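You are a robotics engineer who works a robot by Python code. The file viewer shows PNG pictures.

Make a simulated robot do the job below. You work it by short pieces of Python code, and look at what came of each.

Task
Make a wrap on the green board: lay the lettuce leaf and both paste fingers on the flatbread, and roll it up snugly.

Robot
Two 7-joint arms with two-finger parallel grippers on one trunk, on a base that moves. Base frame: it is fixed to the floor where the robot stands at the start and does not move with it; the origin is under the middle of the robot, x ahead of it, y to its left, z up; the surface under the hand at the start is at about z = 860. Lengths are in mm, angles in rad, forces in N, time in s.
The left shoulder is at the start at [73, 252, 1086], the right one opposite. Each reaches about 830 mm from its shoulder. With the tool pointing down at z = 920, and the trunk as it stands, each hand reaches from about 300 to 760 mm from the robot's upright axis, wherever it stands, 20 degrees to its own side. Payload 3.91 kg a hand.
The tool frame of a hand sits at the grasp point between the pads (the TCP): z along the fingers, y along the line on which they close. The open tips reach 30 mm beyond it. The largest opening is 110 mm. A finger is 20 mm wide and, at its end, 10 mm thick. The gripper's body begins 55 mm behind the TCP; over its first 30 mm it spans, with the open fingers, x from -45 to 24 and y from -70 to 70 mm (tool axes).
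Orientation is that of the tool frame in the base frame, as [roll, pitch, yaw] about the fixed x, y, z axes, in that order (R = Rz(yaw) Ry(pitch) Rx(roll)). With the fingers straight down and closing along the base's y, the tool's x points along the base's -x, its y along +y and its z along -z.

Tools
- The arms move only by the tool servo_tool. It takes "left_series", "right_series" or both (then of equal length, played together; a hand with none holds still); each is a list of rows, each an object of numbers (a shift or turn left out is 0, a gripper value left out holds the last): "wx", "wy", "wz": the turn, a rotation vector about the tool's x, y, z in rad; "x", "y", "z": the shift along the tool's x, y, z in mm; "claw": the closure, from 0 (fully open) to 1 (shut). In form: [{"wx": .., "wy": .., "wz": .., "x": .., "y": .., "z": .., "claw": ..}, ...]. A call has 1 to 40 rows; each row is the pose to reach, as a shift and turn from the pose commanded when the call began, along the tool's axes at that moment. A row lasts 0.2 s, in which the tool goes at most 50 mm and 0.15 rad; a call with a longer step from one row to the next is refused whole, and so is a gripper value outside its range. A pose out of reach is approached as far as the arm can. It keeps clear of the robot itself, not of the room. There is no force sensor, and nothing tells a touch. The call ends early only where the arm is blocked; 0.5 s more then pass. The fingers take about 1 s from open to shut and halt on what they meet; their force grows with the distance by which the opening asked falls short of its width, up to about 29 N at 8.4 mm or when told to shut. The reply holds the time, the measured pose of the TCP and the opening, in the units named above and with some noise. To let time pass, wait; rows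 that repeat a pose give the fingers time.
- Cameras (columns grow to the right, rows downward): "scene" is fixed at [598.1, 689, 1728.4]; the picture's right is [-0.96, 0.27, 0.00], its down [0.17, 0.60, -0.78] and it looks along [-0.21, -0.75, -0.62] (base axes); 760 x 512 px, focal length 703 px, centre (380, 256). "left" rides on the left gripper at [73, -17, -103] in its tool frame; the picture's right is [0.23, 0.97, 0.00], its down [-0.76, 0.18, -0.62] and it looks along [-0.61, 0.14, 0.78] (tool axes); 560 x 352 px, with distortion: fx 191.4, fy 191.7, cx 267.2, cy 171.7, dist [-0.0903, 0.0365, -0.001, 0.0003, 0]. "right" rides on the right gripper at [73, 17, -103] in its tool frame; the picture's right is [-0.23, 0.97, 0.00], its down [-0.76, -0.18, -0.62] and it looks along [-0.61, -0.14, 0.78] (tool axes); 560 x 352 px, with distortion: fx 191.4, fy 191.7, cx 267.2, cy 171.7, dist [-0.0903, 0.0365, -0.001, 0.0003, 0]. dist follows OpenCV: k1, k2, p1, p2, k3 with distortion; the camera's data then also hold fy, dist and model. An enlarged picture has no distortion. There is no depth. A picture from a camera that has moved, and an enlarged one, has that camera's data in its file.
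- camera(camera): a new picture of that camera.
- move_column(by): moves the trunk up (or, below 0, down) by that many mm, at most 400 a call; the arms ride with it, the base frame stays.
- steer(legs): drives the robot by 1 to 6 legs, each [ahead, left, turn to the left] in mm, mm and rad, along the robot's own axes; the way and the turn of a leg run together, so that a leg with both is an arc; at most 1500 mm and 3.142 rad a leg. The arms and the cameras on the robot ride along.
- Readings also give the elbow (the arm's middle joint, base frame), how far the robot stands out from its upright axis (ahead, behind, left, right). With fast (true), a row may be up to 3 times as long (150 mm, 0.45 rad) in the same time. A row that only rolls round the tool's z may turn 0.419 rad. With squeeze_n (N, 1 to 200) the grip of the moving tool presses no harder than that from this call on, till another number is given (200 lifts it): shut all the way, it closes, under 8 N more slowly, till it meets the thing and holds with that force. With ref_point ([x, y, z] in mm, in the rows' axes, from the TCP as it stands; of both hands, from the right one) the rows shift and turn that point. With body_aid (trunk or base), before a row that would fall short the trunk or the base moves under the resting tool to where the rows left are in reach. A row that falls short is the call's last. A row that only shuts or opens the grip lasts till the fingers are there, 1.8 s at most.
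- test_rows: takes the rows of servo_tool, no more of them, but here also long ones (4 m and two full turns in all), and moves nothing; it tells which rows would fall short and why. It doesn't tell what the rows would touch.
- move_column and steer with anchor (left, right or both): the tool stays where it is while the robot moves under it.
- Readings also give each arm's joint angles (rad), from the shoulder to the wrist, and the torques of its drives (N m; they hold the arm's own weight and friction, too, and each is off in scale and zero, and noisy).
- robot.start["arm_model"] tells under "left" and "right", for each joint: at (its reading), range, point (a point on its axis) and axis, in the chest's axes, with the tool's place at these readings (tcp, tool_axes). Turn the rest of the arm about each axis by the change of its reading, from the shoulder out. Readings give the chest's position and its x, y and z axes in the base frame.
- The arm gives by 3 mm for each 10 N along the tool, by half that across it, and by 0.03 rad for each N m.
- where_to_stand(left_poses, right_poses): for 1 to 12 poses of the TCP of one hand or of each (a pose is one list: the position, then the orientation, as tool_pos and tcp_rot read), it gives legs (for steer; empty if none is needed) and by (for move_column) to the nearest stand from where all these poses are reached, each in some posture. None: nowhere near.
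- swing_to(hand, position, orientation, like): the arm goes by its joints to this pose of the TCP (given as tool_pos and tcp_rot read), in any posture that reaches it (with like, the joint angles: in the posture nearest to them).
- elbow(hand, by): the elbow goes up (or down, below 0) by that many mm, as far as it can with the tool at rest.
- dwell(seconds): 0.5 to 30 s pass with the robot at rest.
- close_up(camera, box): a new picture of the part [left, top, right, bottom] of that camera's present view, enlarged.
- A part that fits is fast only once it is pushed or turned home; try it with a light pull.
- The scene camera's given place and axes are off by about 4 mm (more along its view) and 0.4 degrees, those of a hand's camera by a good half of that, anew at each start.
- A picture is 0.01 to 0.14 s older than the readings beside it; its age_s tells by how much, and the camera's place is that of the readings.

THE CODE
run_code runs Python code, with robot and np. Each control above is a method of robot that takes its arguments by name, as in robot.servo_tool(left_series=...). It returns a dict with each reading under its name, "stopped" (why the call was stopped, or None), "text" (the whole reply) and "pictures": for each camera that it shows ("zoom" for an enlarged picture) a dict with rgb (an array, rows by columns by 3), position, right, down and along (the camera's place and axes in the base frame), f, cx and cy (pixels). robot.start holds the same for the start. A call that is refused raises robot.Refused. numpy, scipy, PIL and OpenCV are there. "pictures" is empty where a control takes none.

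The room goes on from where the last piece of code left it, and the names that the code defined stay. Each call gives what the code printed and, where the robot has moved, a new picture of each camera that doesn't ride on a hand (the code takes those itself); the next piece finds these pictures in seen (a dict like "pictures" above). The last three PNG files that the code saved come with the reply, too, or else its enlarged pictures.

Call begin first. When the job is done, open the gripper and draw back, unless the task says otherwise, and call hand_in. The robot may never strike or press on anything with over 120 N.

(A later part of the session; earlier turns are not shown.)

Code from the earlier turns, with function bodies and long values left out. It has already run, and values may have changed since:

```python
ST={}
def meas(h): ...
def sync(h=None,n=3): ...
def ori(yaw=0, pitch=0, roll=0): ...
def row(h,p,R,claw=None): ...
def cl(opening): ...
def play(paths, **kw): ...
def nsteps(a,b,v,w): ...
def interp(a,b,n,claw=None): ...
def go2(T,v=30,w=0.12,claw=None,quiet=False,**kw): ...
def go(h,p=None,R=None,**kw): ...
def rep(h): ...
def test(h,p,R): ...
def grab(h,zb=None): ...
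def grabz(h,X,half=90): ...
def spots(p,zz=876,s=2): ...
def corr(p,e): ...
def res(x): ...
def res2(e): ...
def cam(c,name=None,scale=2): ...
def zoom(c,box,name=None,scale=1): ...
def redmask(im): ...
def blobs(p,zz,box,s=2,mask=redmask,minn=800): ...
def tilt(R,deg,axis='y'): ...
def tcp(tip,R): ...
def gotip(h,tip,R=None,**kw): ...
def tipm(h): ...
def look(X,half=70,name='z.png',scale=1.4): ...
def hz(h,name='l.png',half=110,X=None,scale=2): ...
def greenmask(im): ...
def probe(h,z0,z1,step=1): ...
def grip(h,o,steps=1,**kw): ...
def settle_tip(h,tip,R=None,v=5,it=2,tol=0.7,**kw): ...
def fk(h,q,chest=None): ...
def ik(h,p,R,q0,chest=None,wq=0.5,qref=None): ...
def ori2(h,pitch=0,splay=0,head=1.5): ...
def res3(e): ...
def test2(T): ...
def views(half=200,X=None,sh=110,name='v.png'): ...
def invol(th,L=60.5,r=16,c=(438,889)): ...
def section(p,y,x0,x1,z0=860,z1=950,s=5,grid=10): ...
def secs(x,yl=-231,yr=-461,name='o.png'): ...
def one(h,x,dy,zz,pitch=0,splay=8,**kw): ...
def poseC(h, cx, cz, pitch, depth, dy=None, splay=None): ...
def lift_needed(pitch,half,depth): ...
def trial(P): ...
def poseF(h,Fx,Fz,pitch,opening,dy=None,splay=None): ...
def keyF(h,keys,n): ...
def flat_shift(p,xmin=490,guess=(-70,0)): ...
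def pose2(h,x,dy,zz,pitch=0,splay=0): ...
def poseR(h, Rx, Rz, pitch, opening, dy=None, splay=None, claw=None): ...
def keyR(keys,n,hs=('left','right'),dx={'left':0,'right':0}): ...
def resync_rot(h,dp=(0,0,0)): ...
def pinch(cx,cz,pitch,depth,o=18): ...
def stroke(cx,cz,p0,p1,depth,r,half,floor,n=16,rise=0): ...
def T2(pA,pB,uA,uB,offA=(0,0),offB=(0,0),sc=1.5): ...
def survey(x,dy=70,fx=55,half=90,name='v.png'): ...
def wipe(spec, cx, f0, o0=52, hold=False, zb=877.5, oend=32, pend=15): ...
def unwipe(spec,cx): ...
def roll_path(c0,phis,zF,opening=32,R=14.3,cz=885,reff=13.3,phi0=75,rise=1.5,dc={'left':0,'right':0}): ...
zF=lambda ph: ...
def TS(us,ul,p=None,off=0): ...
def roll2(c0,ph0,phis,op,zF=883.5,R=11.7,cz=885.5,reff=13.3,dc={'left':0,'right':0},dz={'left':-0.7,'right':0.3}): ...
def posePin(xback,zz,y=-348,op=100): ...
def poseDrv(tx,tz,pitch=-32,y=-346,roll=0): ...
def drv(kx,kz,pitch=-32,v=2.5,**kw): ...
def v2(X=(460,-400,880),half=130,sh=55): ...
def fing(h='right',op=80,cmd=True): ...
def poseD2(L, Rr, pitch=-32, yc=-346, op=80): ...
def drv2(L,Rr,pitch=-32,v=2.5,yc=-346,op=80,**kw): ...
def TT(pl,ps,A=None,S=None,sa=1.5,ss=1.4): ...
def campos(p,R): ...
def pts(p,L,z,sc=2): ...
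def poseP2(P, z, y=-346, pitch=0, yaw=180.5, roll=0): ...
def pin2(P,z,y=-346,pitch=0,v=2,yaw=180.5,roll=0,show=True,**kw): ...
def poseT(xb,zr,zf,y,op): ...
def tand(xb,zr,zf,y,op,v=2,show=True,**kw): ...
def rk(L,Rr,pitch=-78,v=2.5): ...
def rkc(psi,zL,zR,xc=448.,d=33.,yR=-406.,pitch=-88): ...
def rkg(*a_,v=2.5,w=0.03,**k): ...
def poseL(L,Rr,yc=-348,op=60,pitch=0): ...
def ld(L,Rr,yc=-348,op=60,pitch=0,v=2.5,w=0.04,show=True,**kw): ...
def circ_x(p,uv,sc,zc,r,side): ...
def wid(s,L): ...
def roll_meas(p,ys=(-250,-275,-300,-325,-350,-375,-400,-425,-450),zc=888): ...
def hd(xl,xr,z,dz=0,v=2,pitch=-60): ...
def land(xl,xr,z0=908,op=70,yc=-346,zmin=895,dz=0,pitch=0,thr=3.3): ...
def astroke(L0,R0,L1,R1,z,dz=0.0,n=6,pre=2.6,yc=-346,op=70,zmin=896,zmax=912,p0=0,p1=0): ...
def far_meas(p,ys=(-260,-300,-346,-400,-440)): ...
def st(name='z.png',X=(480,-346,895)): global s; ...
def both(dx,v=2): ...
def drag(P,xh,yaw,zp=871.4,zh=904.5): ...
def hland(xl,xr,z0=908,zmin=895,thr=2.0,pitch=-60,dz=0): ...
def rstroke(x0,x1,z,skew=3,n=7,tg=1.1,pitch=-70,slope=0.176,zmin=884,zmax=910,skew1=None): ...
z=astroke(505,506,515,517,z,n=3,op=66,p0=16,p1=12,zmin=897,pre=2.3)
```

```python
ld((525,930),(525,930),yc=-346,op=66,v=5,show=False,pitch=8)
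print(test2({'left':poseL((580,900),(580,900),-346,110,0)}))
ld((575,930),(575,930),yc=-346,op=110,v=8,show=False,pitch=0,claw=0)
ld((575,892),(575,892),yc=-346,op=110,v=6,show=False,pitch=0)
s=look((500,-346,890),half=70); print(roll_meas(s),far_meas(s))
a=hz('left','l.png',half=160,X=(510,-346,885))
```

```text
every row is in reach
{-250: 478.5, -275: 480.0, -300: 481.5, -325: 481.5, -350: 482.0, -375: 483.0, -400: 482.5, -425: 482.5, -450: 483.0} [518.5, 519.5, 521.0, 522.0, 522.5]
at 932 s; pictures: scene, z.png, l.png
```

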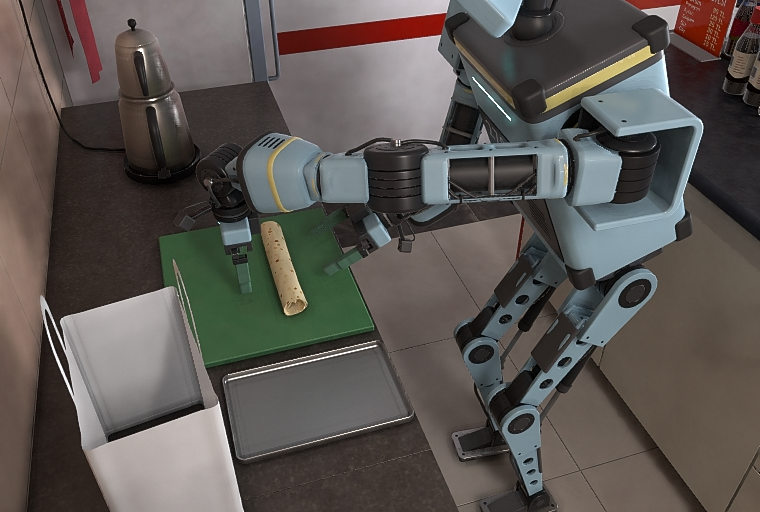

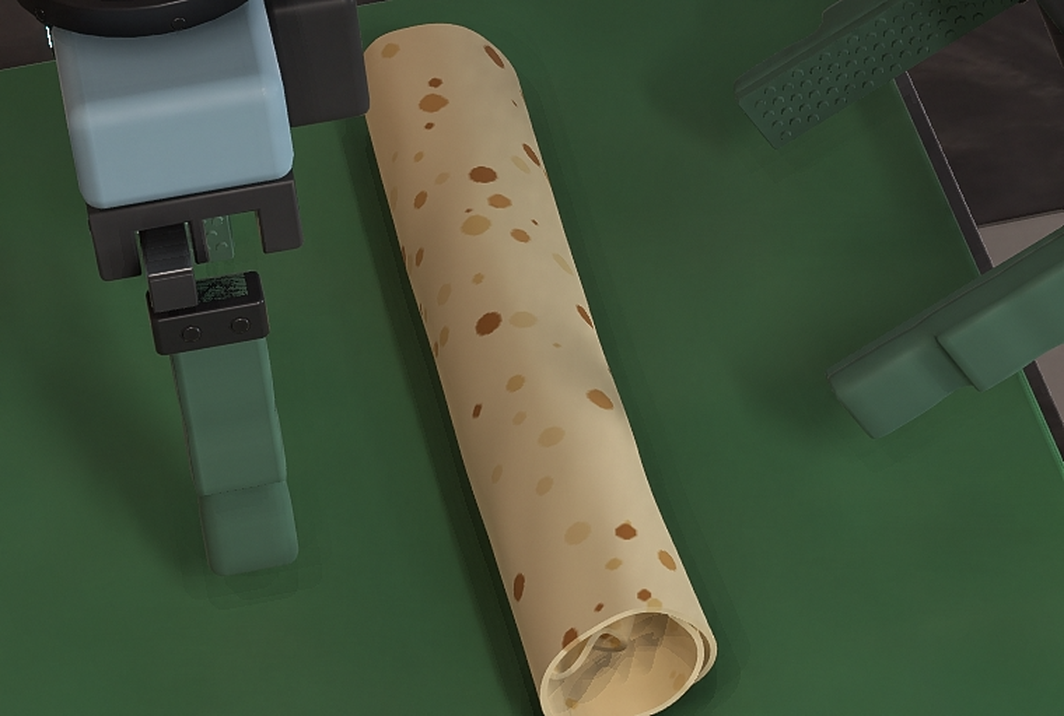

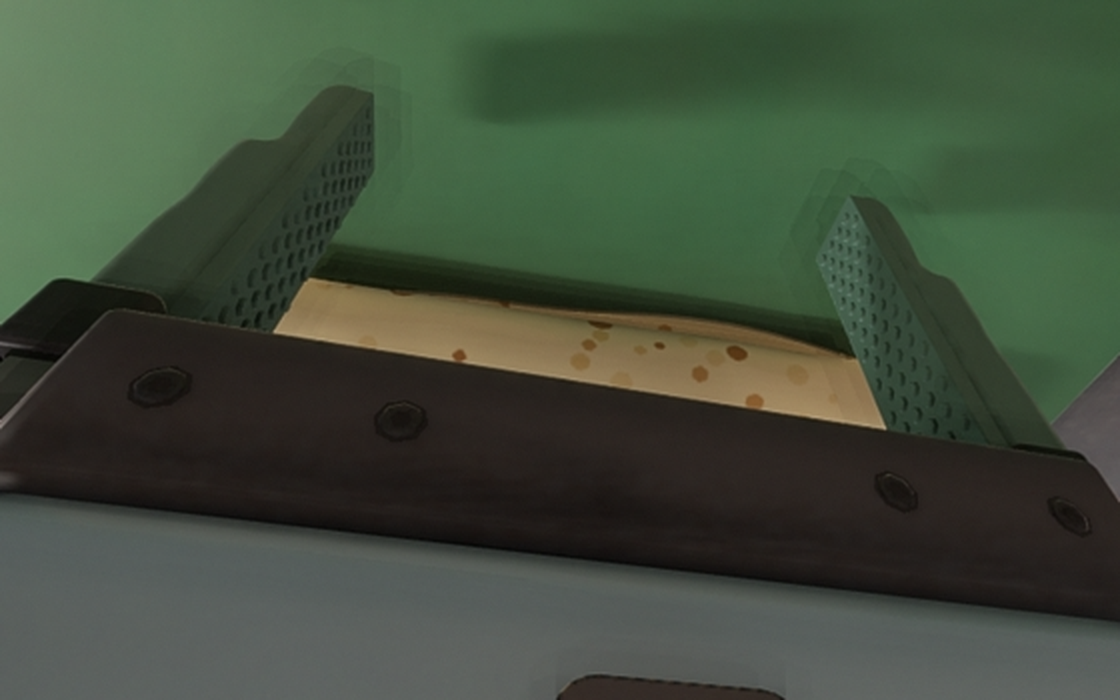

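```python
ld((560,965),(560,965),yc=-346,op=110,v=8,show=False,pitch=0)
a=hz('left','l0.png',half=130,X=(505,-346,885))
robot.dwell(seconds=20)
s=look((500,-346,890),half=90); print(roll_meas(s),far_meas(s))
a=hz('left','l.png',half=130,X=(505,-346,885))
```

```text
{-250: 478.5, -275: 480.0, -300: 481.0, -325: 482.0, -350: 482.5, -375: 483.0, -400: 482.5, -425: 483.0, -450: 482.5} [518.5, 519.5, 521.0, 522.0, 522.5]
at 954 s; pictures: scene, l0.png, z.png, l.png
```

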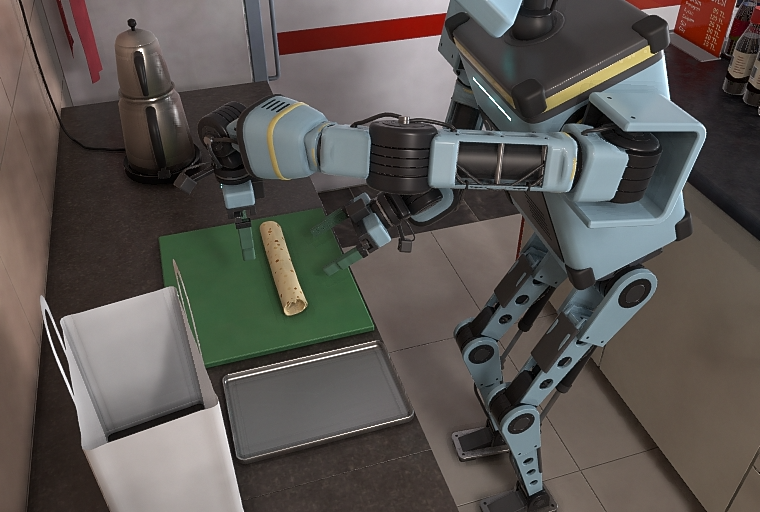

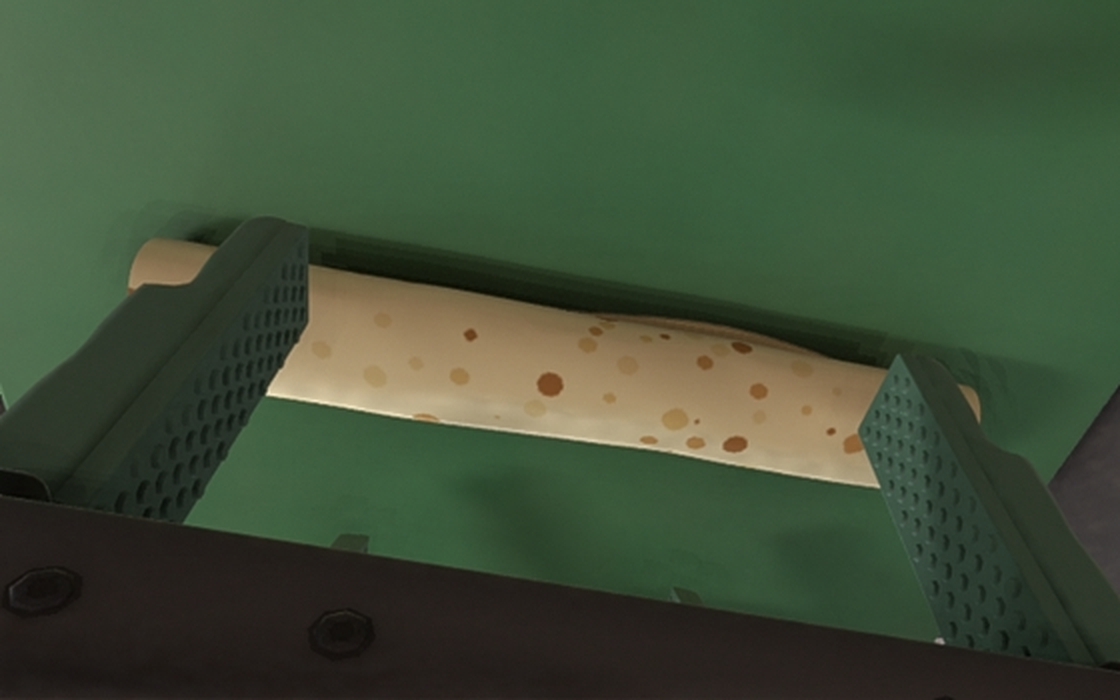

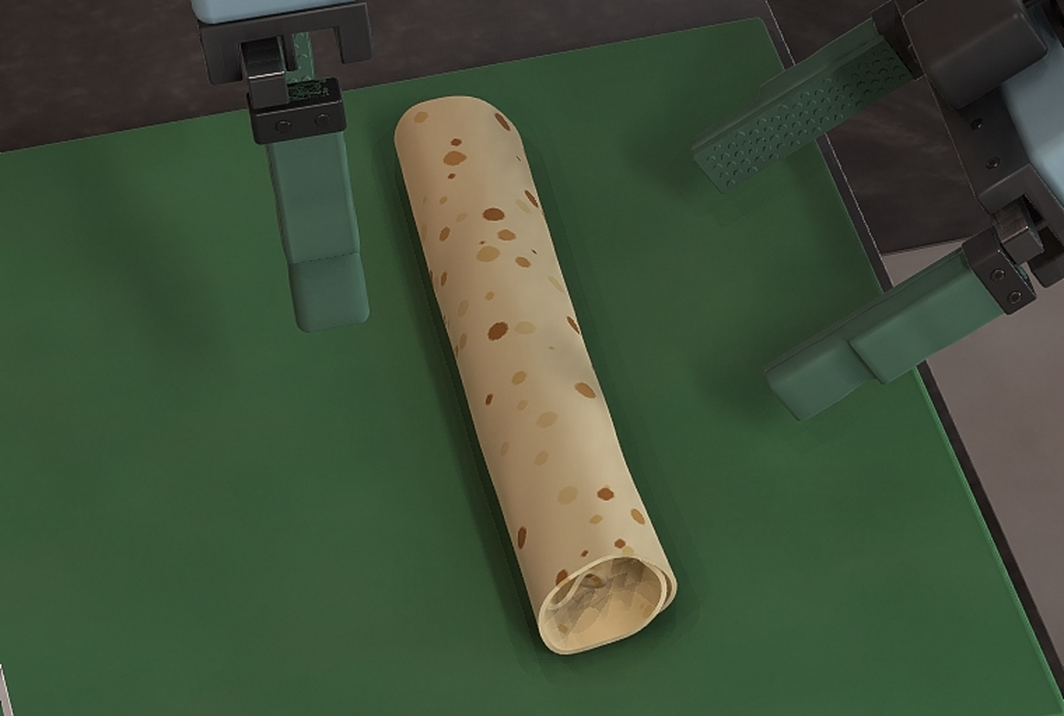

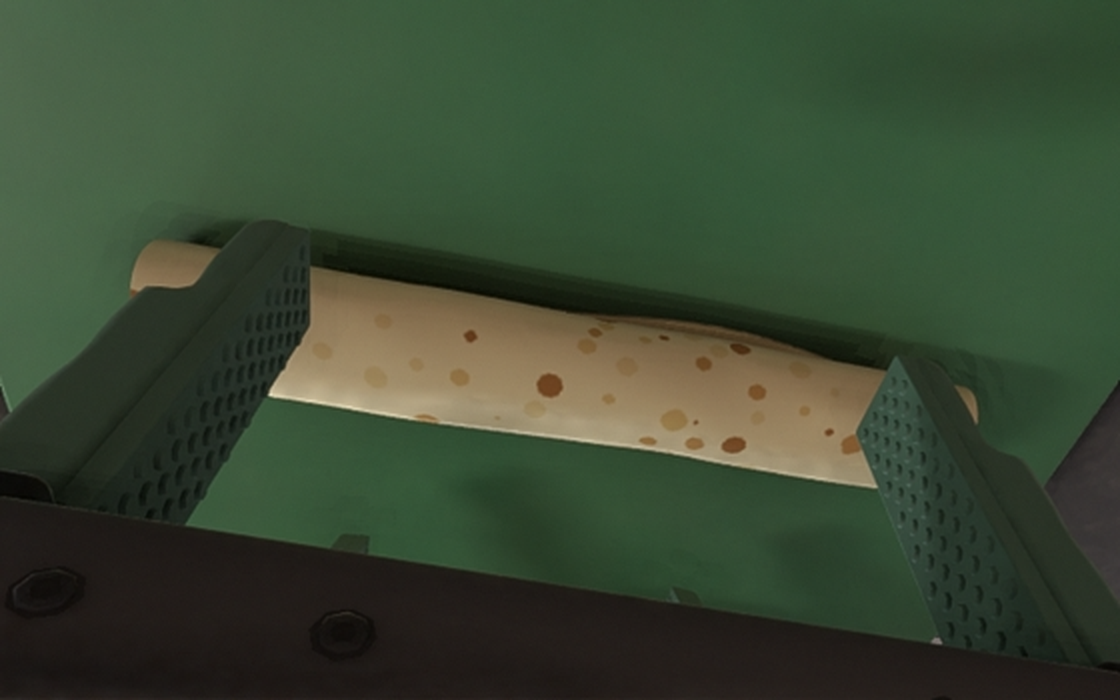

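```python
hd(400,400,935,v=8,pitch=-60)
T={'right':poseD2((335,965),(335,965),-55,-400,110)}
print(test2(T)); go2(T,v=12,w=0.05)
T={'left':poseL((500,1040),(500,1040),-300,110,0)}
print(test2(T)); go2(T,v=14,w=0.05)
a=hz('left','l.png',half=130,X=(505,-346,885))
T={'left':poseL((420,1050),(420,1050),-170,110,0)}
r=test2(T); print(r)
if 'every row' in str(r): go2(T,v=16,w=0.05)
s=look((500,-346,890),half=130); print(roll_meas(s),far_meas(s))
```

```text
every row is in reach
right pos [ 315.  -400.5  987.4] err [-1.16 -0.5  -3.  ] rot err [ 0.05 -0.35 -0.13] open 109.7
every row is in reach
left pos [ 501.8 -298.1 1070.4] err [1.8 1.9 0.4] rot err [-0.21  0.23 -0.06] open 109.9
every row is in reach
left pos [ 420.9 -170.4 1079.9] err [ 0.9 -0.4 -0.1] rot err [-0.26  0.23 -0.06] open 109.9
{-250: 478.5, -275: 480.5, -300: 480.5, -325: 481.5, -350: 483.0, -375: 482.0, -400: 483.5, -425: 482.5, -450: 483.5} [518.5, 519.5, 521.0, 522.0, 522.5]
at 963 s; pictures: scene, l.png, z.png
```

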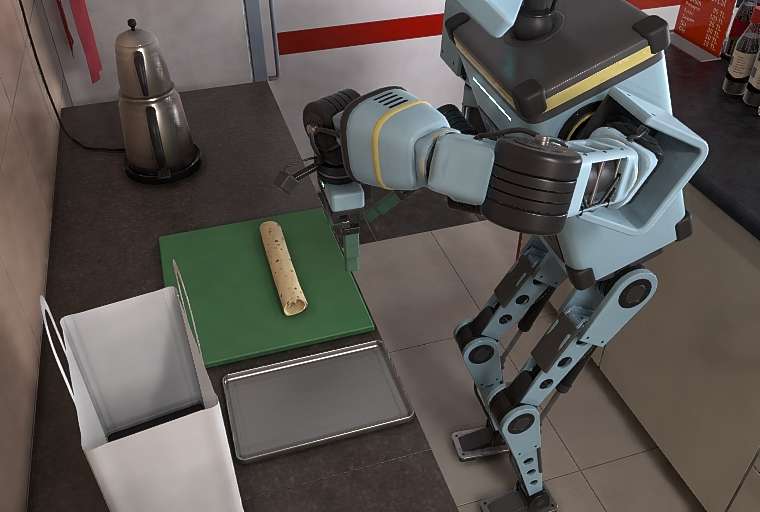

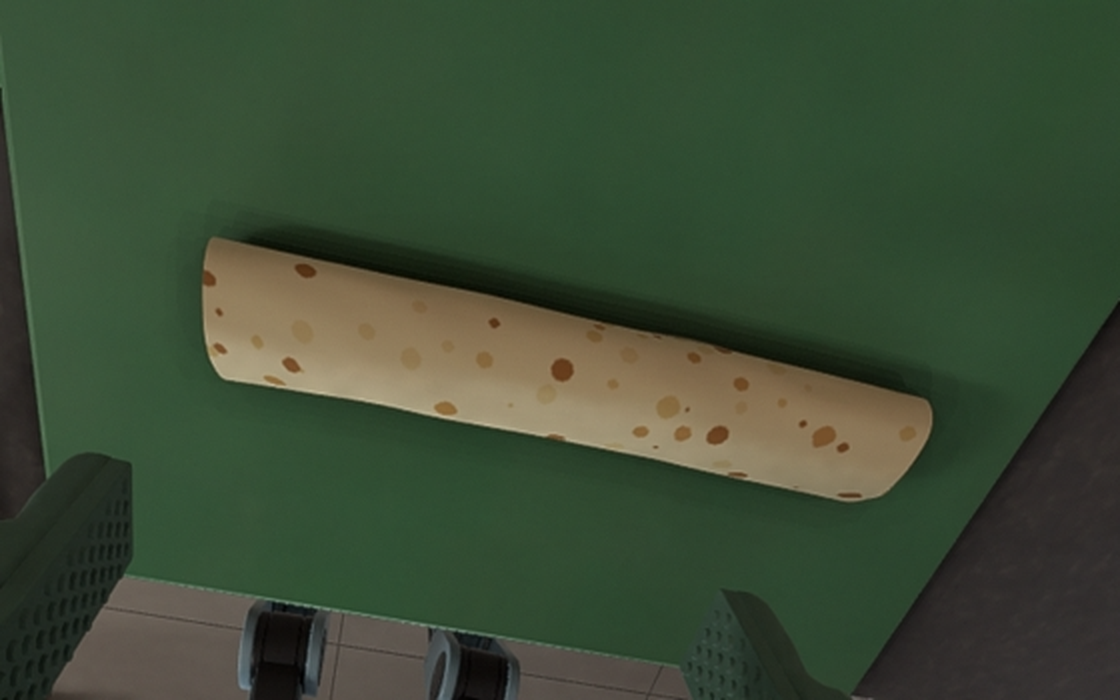

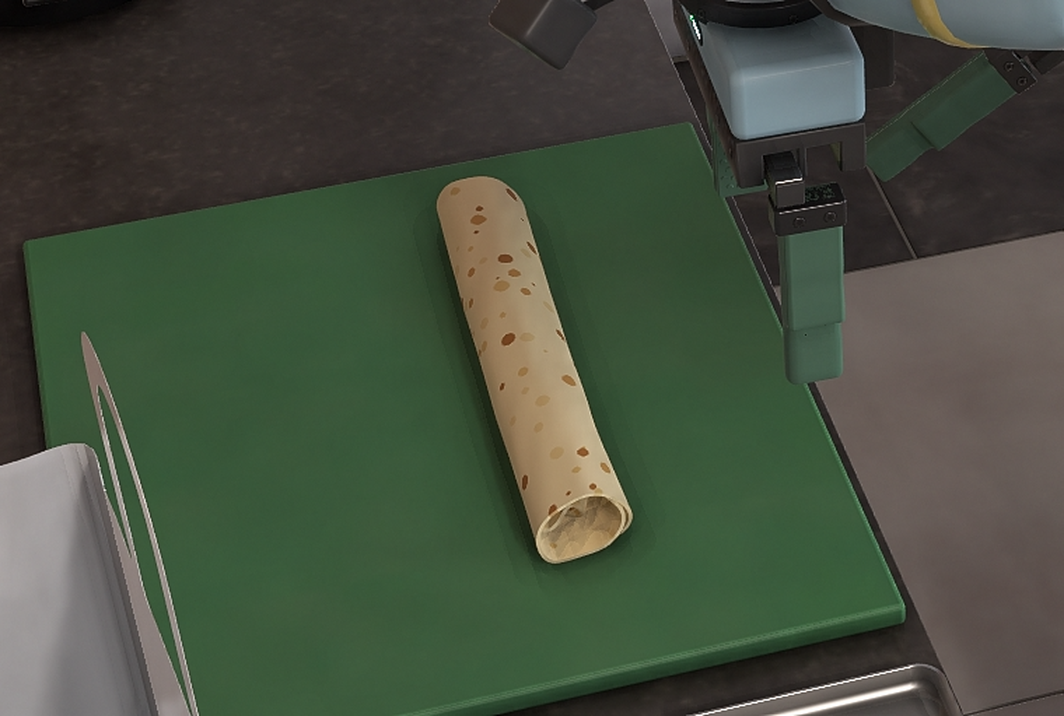

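Request:
hand_in()

```text
Handed in.
```

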